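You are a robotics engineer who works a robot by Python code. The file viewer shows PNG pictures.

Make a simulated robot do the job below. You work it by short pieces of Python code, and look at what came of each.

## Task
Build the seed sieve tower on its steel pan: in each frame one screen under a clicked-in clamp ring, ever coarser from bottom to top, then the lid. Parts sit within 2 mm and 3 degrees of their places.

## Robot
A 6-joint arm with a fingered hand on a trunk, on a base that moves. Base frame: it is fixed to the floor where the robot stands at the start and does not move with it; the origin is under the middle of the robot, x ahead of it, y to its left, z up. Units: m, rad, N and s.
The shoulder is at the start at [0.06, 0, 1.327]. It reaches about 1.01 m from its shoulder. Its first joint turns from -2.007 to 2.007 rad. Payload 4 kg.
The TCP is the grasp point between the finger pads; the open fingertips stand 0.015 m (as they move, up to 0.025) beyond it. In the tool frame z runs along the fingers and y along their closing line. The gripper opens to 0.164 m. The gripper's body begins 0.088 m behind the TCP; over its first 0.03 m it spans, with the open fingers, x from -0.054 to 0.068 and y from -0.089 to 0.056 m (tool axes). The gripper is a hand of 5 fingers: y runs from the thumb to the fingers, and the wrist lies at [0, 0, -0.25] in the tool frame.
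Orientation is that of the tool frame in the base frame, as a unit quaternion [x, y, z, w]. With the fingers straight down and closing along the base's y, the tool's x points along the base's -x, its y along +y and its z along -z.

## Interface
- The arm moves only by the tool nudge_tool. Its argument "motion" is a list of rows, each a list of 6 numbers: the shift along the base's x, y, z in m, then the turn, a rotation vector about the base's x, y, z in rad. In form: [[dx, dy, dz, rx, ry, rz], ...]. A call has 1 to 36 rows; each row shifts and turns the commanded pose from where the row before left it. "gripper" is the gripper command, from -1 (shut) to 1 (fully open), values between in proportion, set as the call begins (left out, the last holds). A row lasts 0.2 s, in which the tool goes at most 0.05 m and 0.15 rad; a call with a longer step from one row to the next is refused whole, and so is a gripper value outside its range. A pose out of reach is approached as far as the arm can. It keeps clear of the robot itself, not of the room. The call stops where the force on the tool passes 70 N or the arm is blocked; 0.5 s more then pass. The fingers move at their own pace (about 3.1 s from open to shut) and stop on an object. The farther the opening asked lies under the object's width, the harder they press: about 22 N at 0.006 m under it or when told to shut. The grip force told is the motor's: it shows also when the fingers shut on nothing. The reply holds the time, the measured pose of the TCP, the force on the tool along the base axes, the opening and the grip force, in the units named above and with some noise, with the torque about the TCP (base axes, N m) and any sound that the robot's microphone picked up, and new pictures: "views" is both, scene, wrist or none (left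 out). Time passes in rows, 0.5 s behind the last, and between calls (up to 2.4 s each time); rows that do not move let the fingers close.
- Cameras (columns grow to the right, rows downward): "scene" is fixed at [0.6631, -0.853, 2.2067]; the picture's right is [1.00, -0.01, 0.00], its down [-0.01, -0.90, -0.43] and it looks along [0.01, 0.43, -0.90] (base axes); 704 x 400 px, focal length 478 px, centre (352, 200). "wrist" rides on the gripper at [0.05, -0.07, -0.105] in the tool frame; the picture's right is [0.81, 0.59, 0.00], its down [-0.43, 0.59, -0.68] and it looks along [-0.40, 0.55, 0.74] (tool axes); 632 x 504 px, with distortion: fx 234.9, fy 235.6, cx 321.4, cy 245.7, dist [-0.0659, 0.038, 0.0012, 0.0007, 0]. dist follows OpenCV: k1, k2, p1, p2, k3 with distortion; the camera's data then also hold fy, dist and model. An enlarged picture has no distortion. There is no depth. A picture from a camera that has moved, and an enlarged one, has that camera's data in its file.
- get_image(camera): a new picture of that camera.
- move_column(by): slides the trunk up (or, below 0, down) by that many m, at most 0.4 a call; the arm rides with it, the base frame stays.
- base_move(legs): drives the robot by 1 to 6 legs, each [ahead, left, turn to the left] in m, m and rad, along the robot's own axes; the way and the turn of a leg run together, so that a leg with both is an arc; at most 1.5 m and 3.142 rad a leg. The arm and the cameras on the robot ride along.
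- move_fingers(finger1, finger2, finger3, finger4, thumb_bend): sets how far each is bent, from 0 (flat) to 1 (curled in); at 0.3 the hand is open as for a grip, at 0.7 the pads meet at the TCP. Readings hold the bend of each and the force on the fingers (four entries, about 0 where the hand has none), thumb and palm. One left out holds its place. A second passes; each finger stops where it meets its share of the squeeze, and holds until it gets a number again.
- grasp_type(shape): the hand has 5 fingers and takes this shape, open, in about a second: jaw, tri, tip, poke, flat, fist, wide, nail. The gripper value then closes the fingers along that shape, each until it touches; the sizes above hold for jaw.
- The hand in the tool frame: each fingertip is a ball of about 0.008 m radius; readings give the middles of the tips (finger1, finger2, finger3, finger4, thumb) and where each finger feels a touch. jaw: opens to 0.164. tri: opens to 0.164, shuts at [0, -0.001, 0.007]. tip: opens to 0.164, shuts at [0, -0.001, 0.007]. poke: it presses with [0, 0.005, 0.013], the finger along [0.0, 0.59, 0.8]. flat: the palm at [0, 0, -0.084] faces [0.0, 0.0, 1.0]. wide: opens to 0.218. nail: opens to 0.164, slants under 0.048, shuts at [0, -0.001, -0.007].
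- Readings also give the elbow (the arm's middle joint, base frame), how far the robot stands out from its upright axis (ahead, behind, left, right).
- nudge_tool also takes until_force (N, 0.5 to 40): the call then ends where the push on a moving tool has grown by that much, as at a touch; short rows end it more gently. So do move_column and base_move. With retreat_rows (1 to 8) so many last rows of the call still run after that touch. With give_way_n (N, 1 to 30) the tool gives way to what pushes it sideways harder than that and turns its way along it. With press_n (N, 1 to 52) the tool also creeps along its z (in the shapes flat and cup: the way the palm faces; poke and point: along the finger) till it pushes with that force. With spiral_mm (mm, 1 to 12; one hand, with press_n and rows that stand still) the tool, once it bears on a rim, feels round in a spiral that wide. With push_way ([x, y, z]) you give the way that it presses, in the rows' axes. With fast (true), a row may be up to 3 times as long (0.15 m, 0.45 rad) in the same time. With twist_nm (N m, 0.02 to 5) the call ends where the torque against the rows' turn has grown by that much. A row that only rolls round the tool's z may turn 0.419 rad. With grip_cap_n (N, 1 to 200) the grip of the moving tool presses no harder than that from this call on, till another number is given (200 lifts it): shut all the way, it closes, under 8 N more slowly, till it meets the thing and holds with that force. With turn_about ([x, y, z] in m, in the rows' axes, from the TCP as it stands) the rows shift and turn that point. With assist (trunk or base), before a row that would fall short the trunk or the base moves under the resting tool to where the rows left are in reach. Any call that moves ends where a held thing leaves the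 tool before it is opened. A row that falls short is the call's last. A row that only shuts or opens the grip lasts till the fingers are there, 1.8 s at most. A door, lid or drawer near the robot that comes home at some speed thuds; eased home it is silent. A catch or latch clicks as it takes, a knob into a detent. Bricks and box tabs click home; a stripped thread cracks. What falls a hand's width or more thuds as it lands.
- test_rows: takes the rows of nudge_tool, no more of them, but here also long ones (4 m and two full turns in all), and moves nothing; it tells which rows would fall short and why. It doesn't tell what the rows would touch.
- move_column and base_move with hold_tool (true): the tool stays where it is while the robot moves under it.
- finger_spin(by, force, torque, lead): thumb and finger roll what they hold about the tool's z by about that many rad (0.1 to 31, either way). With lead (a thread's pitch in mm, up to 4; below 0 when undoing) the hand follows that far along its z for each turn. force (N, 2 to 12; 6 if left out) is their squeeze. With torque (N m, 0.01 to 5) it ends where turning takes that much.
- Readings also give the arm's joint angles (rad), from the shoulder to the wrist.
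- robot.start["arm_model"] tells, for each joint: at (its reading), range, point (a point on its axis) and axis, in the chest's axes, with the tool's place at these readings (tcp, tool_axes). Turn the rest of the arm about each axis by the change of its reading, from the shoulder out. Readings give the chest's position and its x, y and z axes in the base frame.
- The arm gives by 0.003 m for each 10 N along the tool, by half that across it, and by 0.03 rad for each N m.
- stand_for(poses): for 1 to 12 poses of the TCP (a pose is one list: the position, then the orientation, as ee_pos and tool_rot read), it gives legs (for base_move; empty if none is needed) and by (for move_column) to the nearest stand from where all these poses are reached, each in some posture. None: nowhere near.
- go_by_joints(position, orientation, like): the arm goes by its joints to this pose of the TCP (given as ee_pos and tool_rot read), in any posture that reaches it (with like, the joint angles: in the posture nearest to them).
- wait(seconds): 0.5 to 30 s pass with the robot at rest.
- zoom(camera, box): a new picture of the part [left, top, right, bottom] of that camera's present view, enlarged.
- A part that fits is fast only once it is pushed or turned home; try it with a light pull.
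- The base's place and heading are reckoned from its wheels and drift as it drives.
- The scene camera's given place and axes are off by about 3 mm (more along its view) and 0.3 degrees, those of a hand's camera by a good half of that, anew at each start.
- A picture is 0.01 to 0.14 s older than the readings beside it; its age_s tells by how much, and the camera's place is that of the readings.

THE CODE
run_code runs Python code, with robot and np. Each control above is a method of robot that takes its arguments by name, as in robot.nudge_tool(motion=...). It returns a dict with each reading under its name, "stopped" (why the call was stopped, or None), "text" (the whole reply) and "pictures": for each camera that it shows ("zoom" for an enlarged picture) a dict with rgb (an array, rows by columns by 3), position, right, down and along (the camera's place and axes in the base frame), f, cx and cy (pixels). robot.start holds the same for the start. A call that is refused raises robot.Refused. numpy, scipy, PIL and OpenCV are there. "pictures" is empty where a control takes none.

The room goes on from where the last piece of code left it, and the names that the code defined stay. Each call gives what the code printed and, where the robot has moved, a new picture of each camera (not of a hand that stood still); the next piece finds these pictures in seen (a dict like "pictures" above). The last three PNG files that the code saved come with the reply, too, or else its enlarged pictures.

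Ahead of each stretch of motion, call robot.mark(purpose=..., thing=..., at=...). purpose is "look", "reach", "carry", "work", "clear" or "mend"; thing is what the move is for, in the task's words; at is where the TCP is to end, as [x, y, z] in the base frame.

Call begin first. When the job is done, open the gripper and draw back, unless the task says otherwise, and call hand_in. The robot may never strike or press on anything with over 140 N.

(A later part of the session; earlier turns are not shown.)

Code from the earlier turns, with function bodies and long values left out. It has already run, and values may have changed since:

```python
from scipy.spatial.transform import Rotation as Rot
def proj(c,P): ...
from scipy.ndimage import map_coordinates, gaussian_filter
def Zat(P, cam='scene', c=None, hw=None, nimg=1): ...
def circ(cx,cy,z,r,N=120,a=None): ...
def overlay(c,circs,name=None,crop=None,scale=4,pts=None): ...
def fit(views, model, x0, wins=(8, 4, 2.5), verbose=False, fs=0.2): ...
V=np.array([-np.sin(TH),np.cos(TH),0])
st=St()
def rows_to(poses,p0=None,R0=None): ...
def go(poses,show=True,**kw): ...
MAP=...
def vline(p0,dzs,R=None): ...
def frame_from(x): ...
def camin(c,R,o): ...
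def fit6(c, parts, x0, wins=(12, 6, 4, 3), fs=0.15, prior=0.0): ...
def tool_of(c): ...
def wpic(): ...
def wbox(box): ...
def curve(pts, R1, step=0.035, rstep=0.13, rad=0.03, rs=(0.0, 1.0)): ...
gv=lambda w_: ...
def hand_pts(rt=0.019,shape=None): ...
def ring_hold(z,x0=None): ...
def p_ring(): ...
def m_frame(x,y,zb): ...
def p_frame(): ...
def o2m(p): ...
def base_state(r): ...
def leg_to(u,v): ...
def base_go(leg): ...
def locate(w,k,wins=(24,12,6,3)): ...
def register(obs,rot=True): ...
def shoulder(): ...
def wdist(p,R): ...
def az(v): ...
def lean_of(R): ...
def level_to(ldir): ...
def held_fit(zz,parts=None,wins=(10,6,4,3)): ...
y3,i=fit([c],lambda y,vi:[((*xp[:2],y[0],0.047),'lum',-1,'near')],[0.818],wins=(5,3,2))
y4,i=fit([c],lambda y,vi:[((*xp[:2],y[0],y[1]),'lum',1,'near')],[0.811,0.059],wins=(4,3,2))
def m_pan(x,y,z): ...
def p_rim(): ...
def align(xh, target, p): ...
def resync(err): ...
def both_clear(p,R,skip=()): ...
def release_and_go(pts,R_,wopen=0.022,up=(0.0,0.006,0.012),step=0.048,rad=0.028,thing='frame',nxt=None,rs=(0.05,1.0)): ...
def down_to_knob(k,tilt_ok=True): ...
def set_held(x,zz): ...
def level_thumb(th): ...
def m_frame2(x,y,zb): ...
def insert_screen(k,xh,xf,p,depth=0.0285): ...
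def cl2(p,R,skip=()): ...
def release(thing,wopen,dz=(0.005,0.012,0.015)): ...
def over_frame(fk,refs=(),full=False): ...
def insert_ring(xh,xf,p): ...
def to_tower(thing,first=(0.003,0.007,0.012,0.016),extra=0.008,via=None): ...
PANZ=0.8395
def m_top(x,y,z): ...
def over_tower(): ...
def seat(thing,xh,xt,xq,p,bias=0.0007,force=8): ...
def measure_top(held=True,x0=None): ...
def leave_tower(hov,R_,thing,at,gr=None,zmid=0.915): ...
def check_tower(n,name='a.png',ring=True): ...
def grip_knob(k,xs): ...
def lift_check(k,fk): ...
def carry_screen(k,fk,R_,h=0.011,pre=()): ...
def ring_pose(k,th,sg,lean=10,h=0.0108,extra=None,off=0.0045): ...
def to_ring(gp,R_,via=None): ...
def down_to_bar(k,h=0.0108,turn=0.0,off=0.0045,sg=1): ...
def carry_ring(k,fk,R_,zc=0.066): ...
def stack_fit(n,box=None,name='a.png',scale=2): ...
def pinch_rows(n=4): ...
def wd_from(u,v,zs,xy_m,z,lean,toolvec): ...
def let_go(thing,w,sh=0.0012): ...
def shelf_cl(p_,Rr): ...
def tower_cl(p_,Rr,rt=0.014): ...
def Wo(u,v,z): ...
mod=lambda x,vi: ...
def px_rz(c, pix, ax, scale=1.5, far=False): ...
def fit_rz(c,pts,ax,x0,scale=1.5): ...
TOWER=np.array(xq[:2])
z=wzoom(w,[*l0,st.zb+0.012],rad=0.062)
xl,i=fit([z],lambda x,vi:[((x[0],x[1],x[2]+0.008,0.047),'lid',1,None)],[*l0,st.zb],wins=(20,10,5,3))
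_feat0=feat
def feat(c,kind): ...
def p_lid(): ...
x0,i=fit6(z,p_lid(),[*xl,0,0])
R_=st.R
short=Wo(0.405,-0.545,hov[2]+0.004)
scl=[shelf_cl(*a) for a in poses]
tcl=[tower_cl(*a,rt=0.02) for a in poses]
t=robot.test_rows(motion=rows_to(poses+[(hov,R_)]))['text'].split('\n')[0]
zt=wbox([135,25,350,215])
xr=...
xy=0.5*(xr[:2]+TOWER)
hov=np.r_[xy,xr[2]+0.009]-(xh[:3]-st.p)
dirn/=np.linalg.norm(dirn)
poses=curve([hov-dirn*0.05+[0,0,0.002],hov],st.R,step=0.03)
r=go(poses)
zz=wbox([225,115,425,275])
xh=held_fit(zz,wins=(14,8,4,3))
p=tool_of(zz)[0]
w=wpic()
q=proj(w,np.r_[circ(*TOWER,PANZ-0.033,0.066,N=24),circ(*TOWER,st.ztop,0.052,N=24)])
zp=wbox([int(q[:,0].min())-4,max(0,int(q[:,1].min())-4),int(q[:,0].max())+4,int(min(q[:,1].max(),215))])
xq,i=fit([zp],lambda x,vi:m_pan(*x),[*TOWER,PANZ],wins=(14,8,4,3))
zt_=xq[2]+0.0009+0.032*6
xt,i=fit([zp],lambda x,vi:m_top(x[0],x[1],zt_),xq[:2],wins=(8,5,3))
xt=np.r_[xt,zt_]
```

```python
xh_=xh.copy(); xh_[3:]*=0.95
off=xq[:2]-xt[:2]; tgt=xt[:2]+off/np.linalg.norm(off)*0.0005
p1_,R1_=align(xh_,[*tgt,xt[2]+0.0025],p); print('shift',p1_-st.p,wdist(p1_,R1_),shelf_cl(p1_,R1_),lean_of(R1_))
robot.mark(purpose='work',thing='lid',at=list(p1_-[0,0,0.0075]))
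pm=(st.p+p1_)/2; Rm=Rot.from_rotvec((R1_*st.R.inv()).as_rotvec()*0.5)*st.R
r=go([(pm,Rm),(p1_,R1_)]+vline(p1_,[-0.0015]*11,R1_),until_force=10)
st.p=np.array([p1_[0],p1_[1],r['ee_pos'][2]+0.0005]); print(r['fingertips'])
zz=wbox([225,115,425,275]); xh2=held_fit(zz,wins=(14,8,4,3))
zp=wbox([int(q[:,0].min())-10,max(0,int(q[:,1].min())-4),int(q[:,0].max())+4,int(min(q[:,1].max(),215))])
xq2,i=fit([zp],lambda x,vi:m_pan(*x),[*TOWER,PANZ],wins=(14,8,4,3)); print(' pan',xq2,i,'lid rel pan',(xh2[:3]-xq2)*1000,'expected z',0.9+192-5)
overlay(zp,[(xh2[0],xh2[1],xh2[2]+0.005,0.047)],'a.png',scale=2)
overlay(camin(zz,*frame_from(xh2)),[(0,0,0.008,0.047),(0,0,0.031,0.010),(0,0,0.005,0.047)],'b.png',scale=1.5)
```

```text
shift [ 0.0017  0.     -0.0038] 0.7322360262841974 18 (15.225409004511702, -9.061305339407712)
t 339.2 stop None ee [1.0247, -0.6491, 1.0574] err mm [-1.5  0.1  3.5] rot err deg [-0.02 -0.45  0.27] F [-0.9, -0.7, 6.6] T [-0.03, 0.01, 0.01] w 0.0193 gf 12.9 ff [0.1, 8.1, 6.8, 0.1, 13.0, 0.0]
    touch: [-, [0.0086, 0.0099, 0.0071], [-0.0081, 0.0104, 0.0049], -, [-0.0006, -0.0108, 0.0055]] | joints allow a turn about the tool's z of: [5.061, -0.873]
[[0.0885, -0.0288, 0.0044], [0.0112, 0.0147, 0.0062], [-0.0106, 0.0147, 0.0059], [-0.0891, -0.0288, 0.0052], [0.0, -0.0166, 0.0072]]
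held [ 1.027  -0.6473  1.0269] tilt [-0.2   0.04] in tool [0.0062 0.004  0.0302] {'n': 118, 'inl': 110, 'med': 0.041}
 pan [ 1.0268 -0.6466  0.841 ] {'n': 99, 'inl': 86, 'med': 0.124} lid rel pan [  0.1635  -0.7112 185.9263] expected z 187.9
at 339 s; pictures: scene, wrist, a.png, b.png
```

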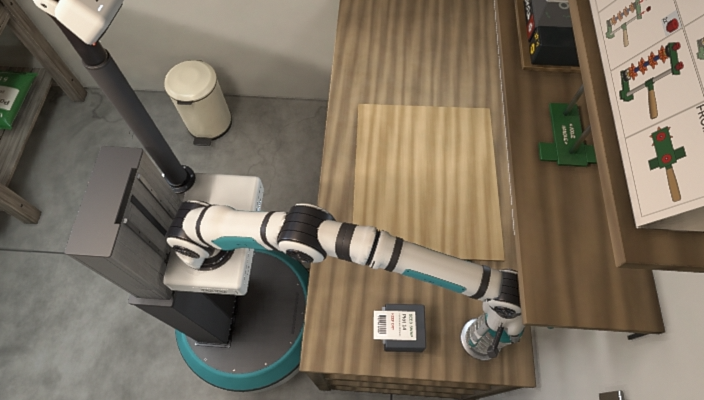

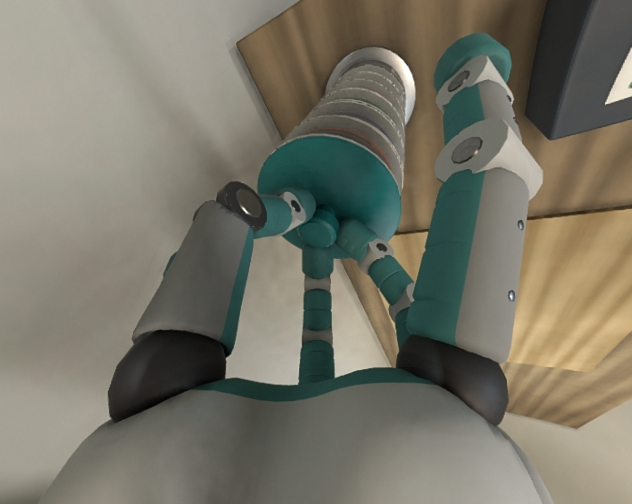

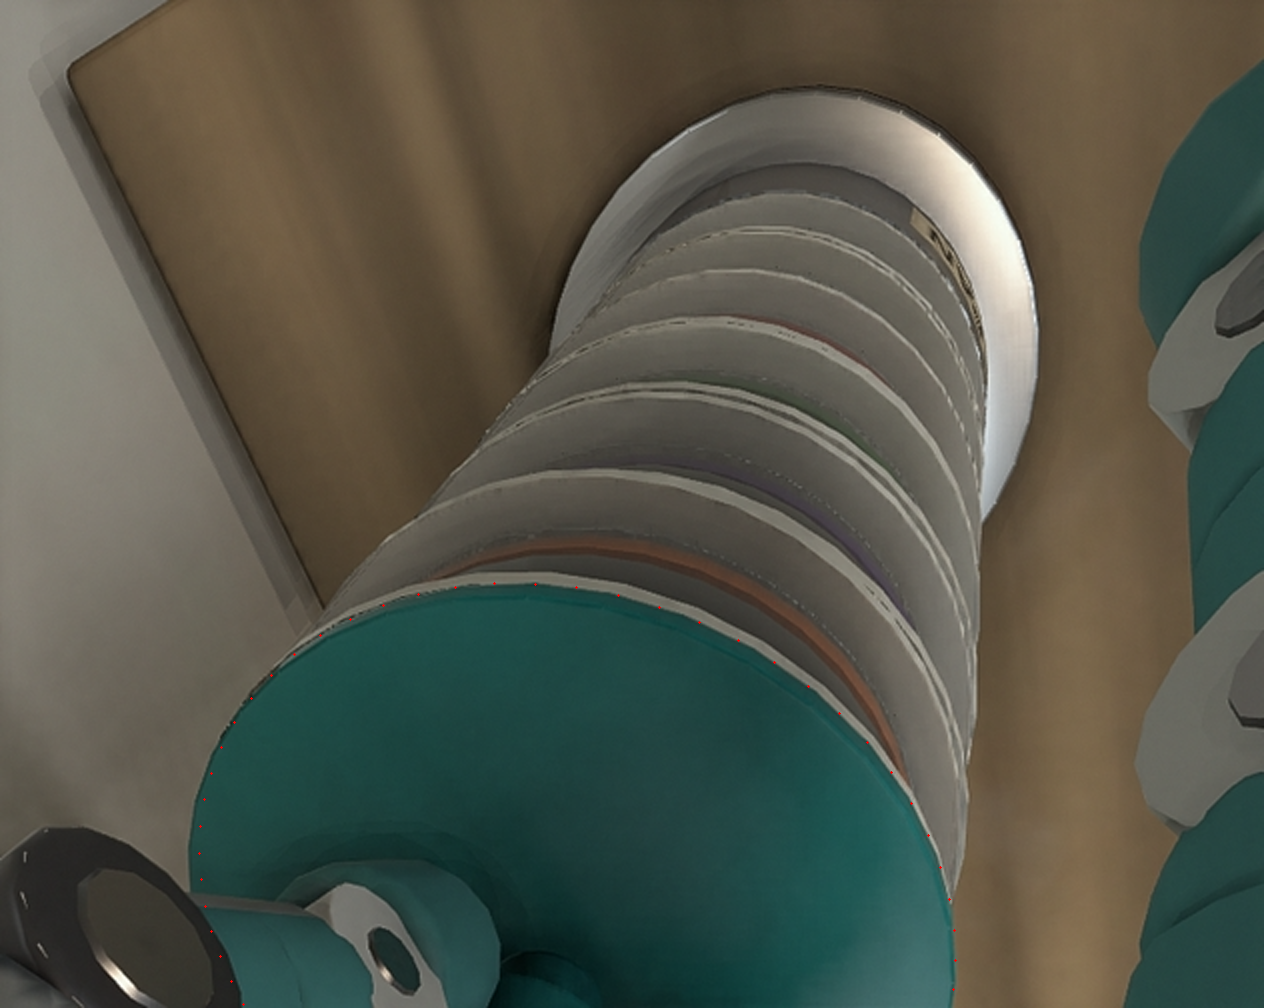

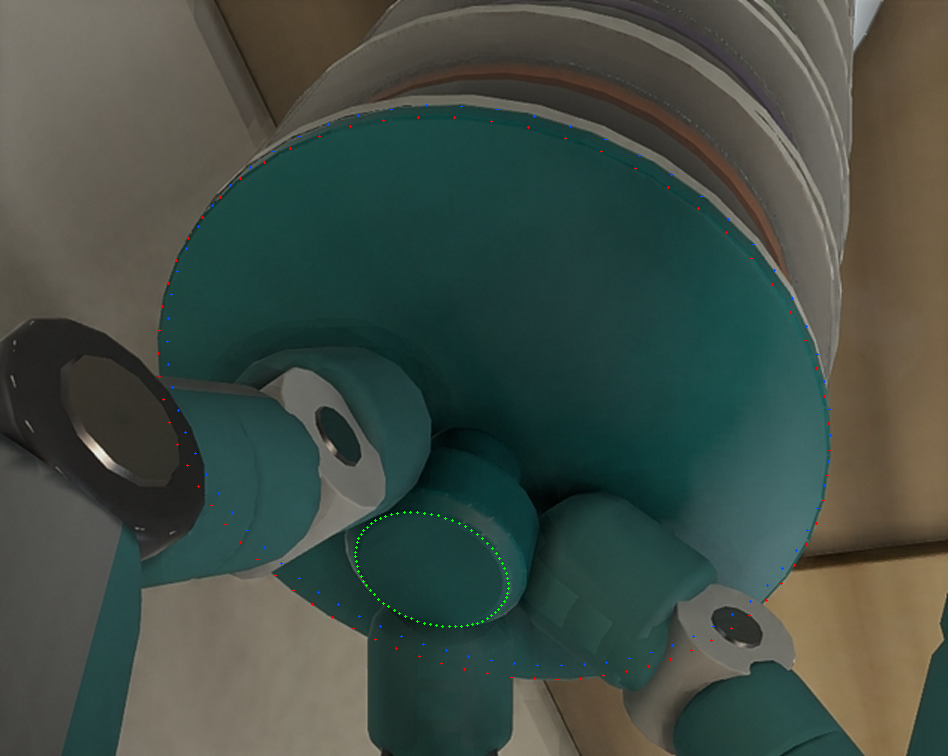

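```python
st.p=p1_-[0,0,0.0165]
robot.mark(purpose='work',thing='lid',at=list(st.p))
r=go(vline(st.p,[-0.001]*6),until_force=8); print(r['text'])
zz=wbox([225,115,425,275]); xh3=held_fit(zz,wins=(14,8,4,3))
zp=wbox([int(q[:,0].min())-10,max(0,int(q[:,1].min())-4),int(q[:,0].max())+4,int(min(q[:,1].max(),215))])
xq3,i=fit([zp],lambda x,vi:m_pan(*x),[*TOWER,PANZ],wins=(14,8,4,3)); print(' pan',xq3,i,'lid rel pan',(xh3[:3]-xq3)*1000)
overlay(zp,[],'a.png',scale=1.6)
```

```text
t 341.2 stop stopped in row 6: the force on the tool changed by as much as was asked; the commanded pose now lies on the row's line, as far along as the tool got ee [1.0265, -0.6489, 1.0566] err mm [0.3 0.3 8.7] rot err deg [-0.01 -0.56  0.27] F [-0.1, 0.3, 3.4] T [0.03, 0.03, -0.02] w 0.0183 gf 12.8 ff [0.1, 8.2, 6.7, 0.0, 12.7, 0.1]
    touch: [-, [0.0076, 0.0097, 0.0069], [-0.0079, 0.0099, 0.0061], -, [0.0008, -0.0105, 0.0069]] | joints allow a turn about the tool's z of: [5.061, -0.873] | stopped in row 6: the force on the tool changed by as much as was asked; the commanded pose now lies on the row's line, as far along as the tool got
t: 341.2
ee_pos: [1.0265, -0.6489, 1.0566]
tool_rot: [-0.071, 0.988, -0.03, 0.134]
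force: [-0.1, 0.3, 3.4]
ft_torque: [0.03, 0.03, -0.02]
grip_width: 0.0183
grip_force: 12.8
shape: tri
bend: [0.27, 0.65, 0.65, 0.27, 0.67]
finger forces: [0.1, 8.2, 6.7, 0.0, 12.7, 0.1]
fingertips: [[0.0885, -0.0288, 0.0044], [0.0112, 0.0147, 0.0062], [-0.0106, 0.0139, 0.0062], [-0.0891, -0.0288, 0.0052], [0.0, -0.0166, 0.0072]]
touch: [-, [0.0076, 0.0097, 0.0069], [-0.0079, 0.0099, 0.0061], -, [0.0008, -0.0105, 0.0069]]
joint angles: [0.215, 0.899, 0.0, 0.808, 0.052, 1.161, -2.053]
elbow: [0.5699, -0.5102, 1.3187]
joints allow a turn about the tool's z of: [5.061, -0.873]
trunk travel left (down, up): [-0.655, 0.335]
robot x, y, heading: [0.2267, -0.4051, -0.11]
stands out: [0.923, 0.334, 0.315, 0.321]
chest position: [0.2299, -0.4087, 1.1268]
chest axes: [[0.9941, -0.1084, -0.002], [0.1083, 0.9941, -0.0003], [0.0021, 0.0001, 1.0]]
stopped in row 6: the force on the tool changed by as much as was asked; the commanded pose now lies on the row's line, as far along as the tool got
held [ 1.0291 -0.6475  1.027 ] tilt [-0.22 -0.13] in tool [0.0058 0.0039 0.0297] {'n': 113, 'inl': 111, 'med': 0.039}
 pan [ 1.0284 -0.647   0.8409] {'n': 96, 'inl': 85, 'med': 0.127} lid rel pan [  0.7219  -0.4898 186.0912]
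at 341 s; pictures: scene, wrist, a.png
```

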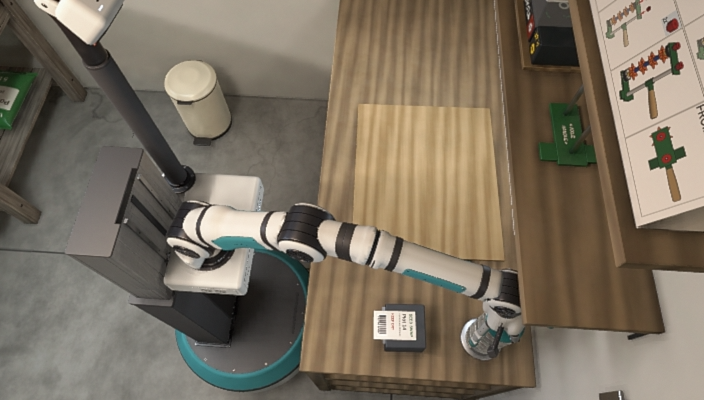

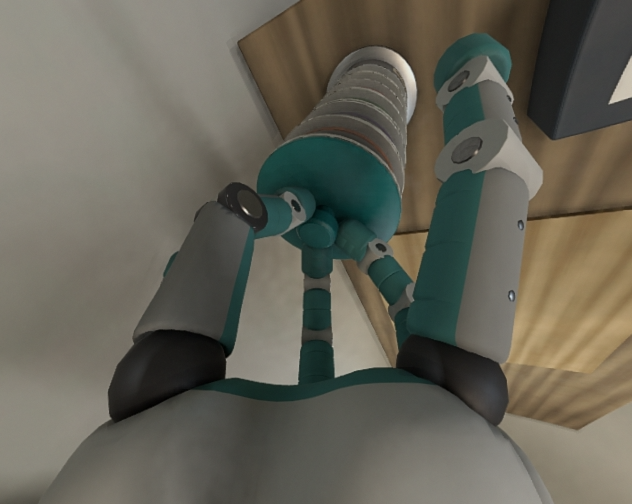

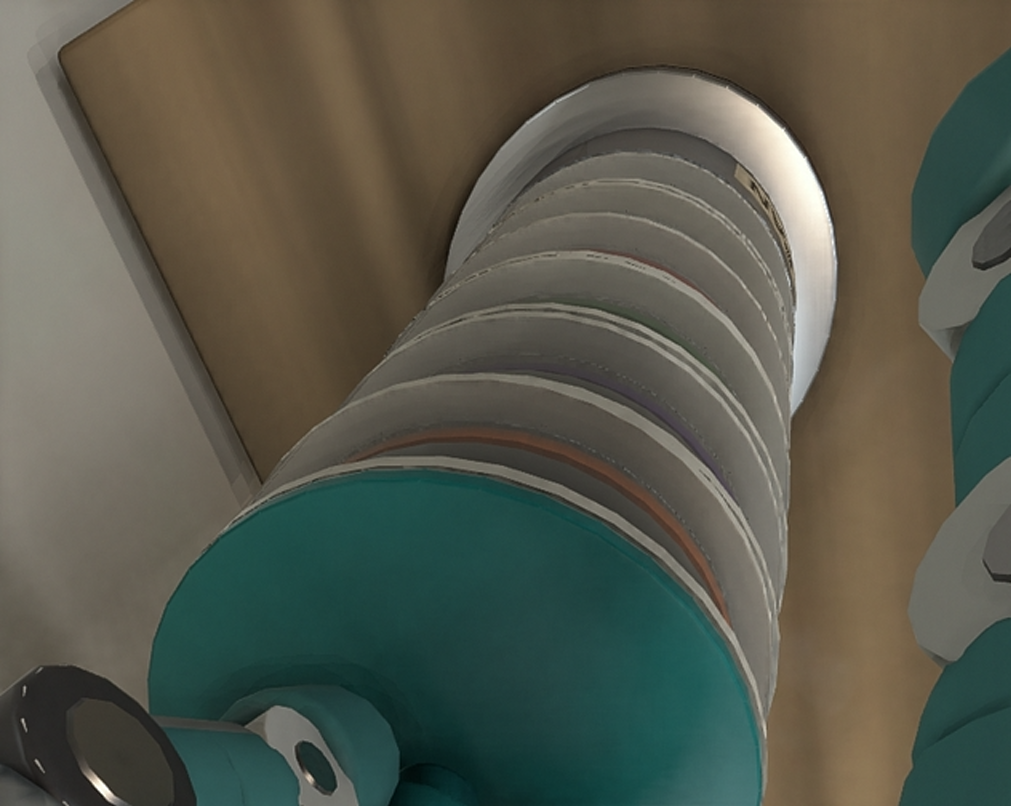

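```python
st.p=np.array([p1_[0],p1_[1],r['ee_pos'][2]]); st.spare='park'
bk=np.array([np.cos(np.radians(171)),np.sin(np.radians(171)),0]); p0=st.p.copy()
offs=[(0,0.0005),(0,0.002),(0.001,0.005),(0.005,0.009),(0.016,0.012),(0.036,0.014),(0.066,0.016),(0.102,0.018),(0.138,0.019)]
poses=[(p0+bk*a+[0,0,b],st.R) for a,b in offs]; print([shelf_cl(*a) for a in poses])
robot.mark(purpose='clear',thing='lid',at=list(poses[-1][0]))
r=go(poses,gripper=gv(0.048),grip_cap_n=200); print(r['fingertips'])
```

```text
[32, 30, 27, 23, 21, 26, 41, 68, 99]
t 344.5 stop None ee [0.8909, -0.6266, 1.0762] err mm [1.  1.  0.6] rot err deg [-0.05 -0.22  0.38] F [0.3, 0.4, -0.6] T [-0.01, 0.04, -0.01] w 0.0485 gf 0.1 ff [0.0, 0.0, 0.0, 0.0, 0.1, 0.1]
    joints allow a turn about the tool's z of: [5.061, -0.873]
[[0.1135, -0.0362, -0.0108], [0.019, 0.0272, 0.0062], [-0.0195, 0.0264, 0.0065], [-0.1122, -0.0364, -0.0103], [0.0004, -0.0327, 0.0059]]
at 345 s; pictures: scene, wrist
```

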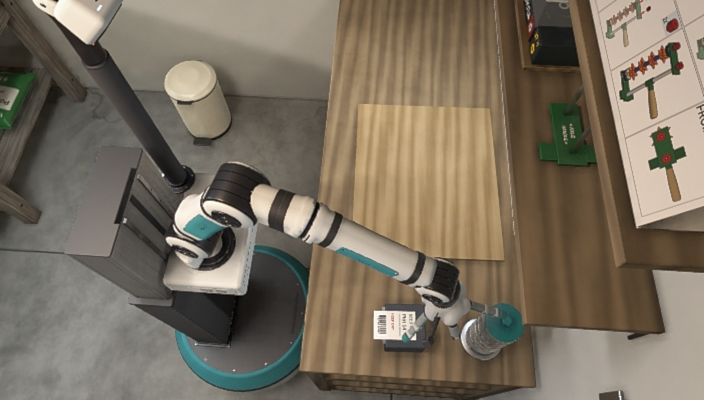

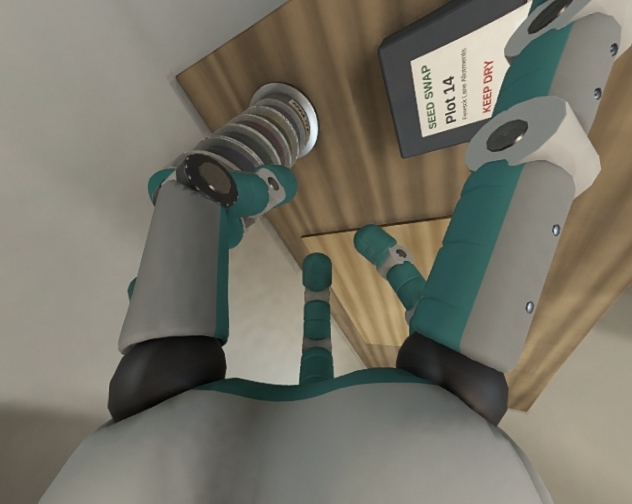

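```python
end=st.p+bk*0.085+V*0.035
poses=curve([end],st.R,step=0.03)
t=robot.test_rows(motion=rows_to(poses))['text'].split('\n')[0]; print(t); assert t.startswith('every')
robot.mark(purpose='clear',thing='lid',at=list(end))
r=go(poses,gripper=1); print(r['grip_width'])
c=Zat(np.r_[MAP['pan'],0.95],nimg=3); zt_=0.843-0.0045+0.0372+0.032*5
xq,i=fit([c],lambda x,vi:[((x[0],x[1],y4[0],y4[1]),'lum',1,'near'),((x[0],x[1],y3[0],0.047),'lum',-1,'near')],MAP['pan'],wins=(5,3,2)); print('pan moved mm',(xq-MAP['pan'])*1000,i)
xl_,i=fit([c],lambda y,vi:[((y[0],y[1],zt_,0.047),'lidr',1,'near'),((y[0],y[1],zt_+0.003,0.047),'lidr',1,'far')],xq,wins=(5,3,2)); print('lid rel pan mm',(xl_-xq)*1000,i)
x6,i=fit6(c,p_lid(),[*xl_,zt_-0.005,0,0],wins=(4,3)); print('lid free',(x6[:3]-[*xq,zt_-0.005])*1000,np.degrees(x6[3:]),i)
overlay(c,[(*xl_,zt_+0.003,0.047),(*xl_,zt_+0.026,0.010),(*xq,y4[0],y4[1])],'a.png',crop=(np.r_[MAP['pan'],0.94],200),scale=3)
w=wpic(); q=proj(w,np.r_[circ(*TOWER,PANZ-0.033,0.066,N=24),circ(*TOWER,st.ztop+0.03,0.052,N=24)])
zp=wbox([max(0,int(q[:,0].min())-4),max(0,int(q[:,1].min())-4),int(q[:,0].max())+4,int(q[:,1].max())+4]); overlay(zp,[],'b.png',scale=2)
```

```text
every row is in reach
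t 345.8 stop None ee [0.8074, -0.5785, 1.0749] err mm [-1.3  0.9 -0.7] rot err deg [-0.16 -0.23  0.36] F [-0.3, 0.0, 0.5] T [0.0, -0.02, 0.01] w 0.115 gf 0.0 ff [0.0, 0.0, 0.0, 0.0, 0.0, 0.1]
    joints allow a turn about the tool's z of: [5.061, -0.873]
0.115
pan moved mm [ 0.0475 -0.0421] {'n': 103, 'inl': 99, 'med': 0.07}
lid rel pan mm [ 0.1594 -0.0029] {'n': 103, 'inl': 88, 'med': 0.221}
lid free [ 1.7461  1.0503 -5.4781] [-0.214  -0.0783] {'n': 157, 'inl': 156, 'med': 0.044}
at 347 s; pictures: scene, wrist, a.png, b.png
```

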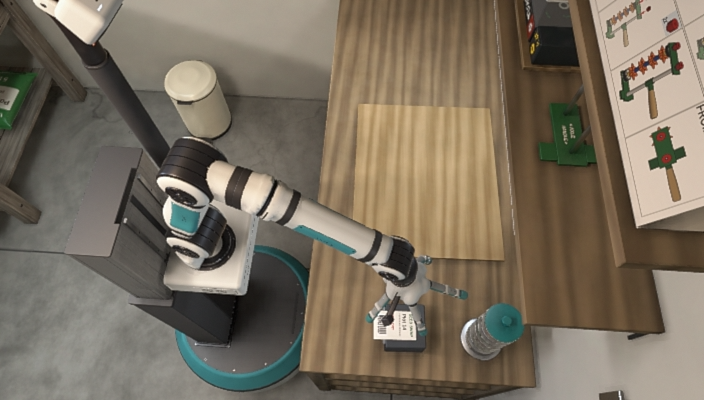

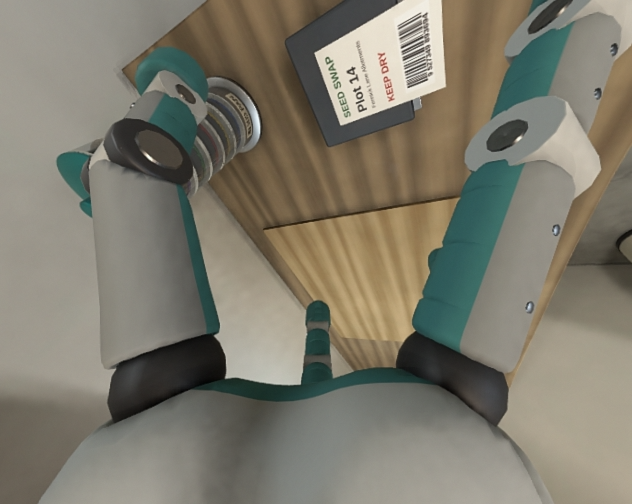

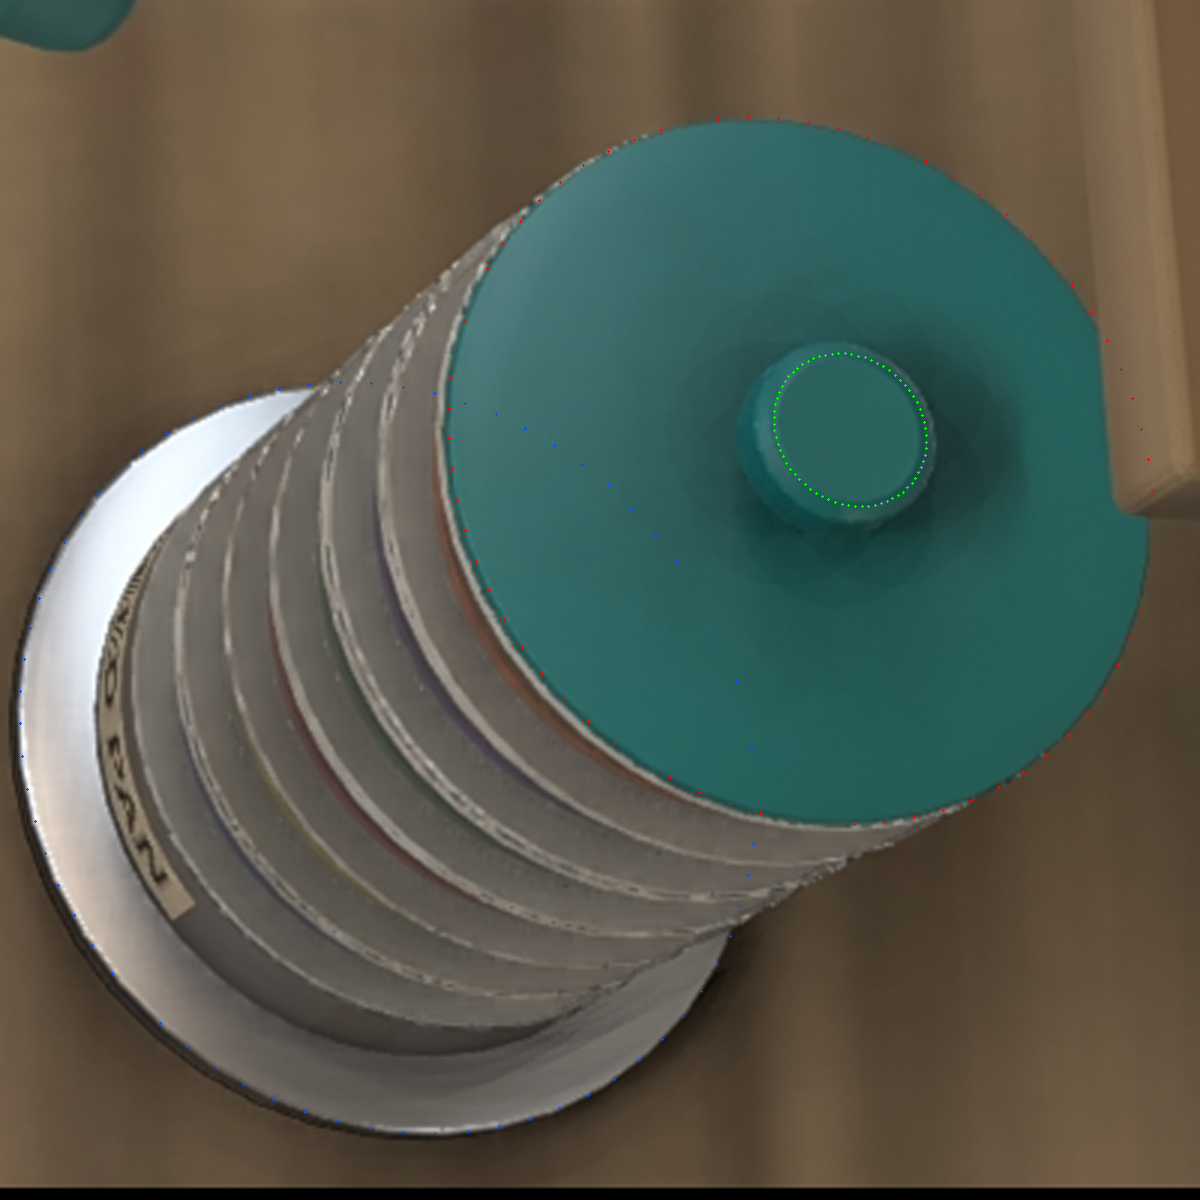

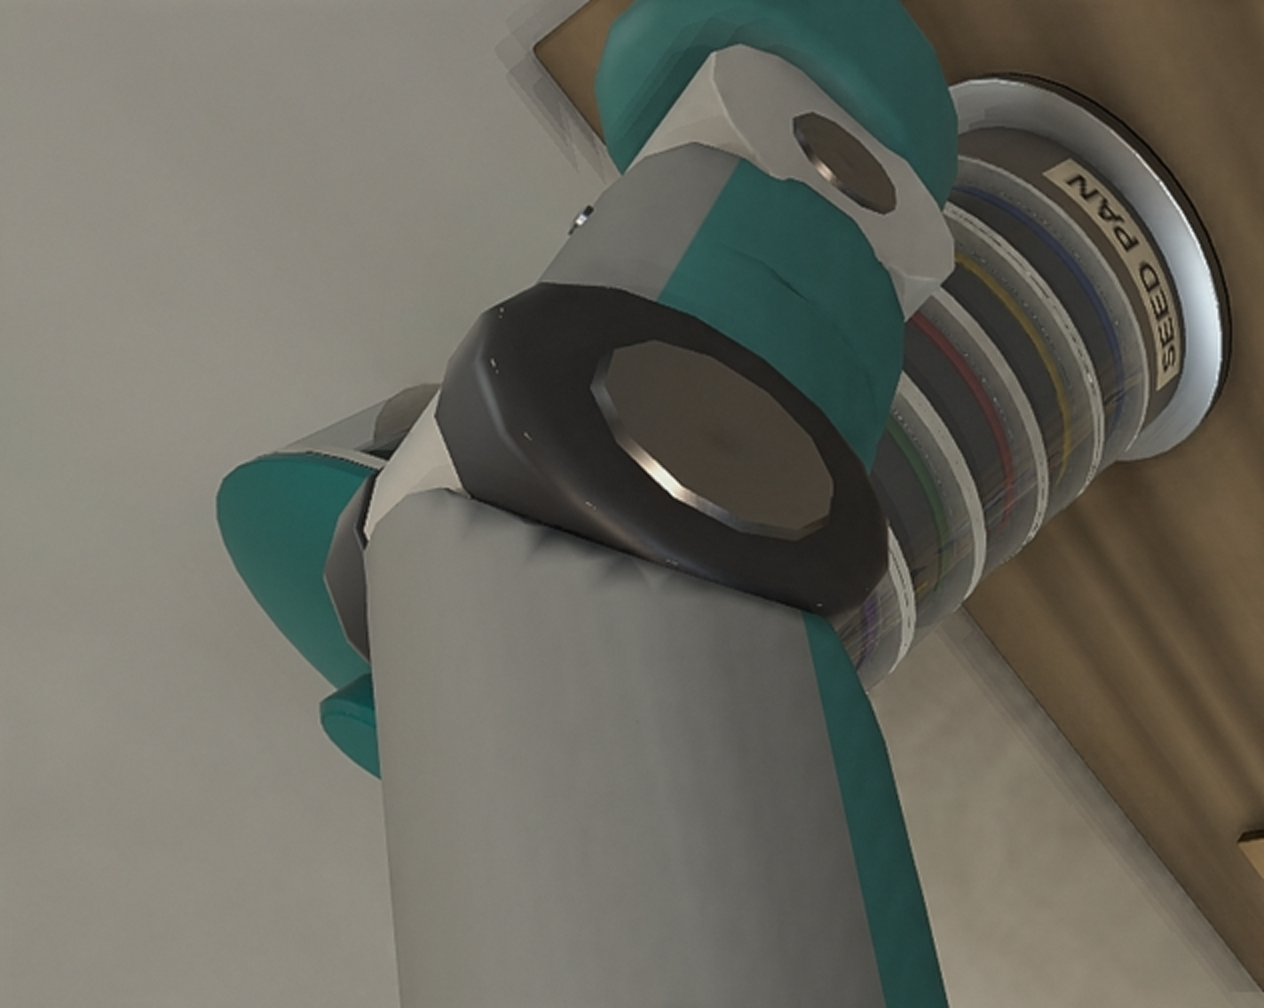

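Request:
hand_in()

```text
Handed in.
```

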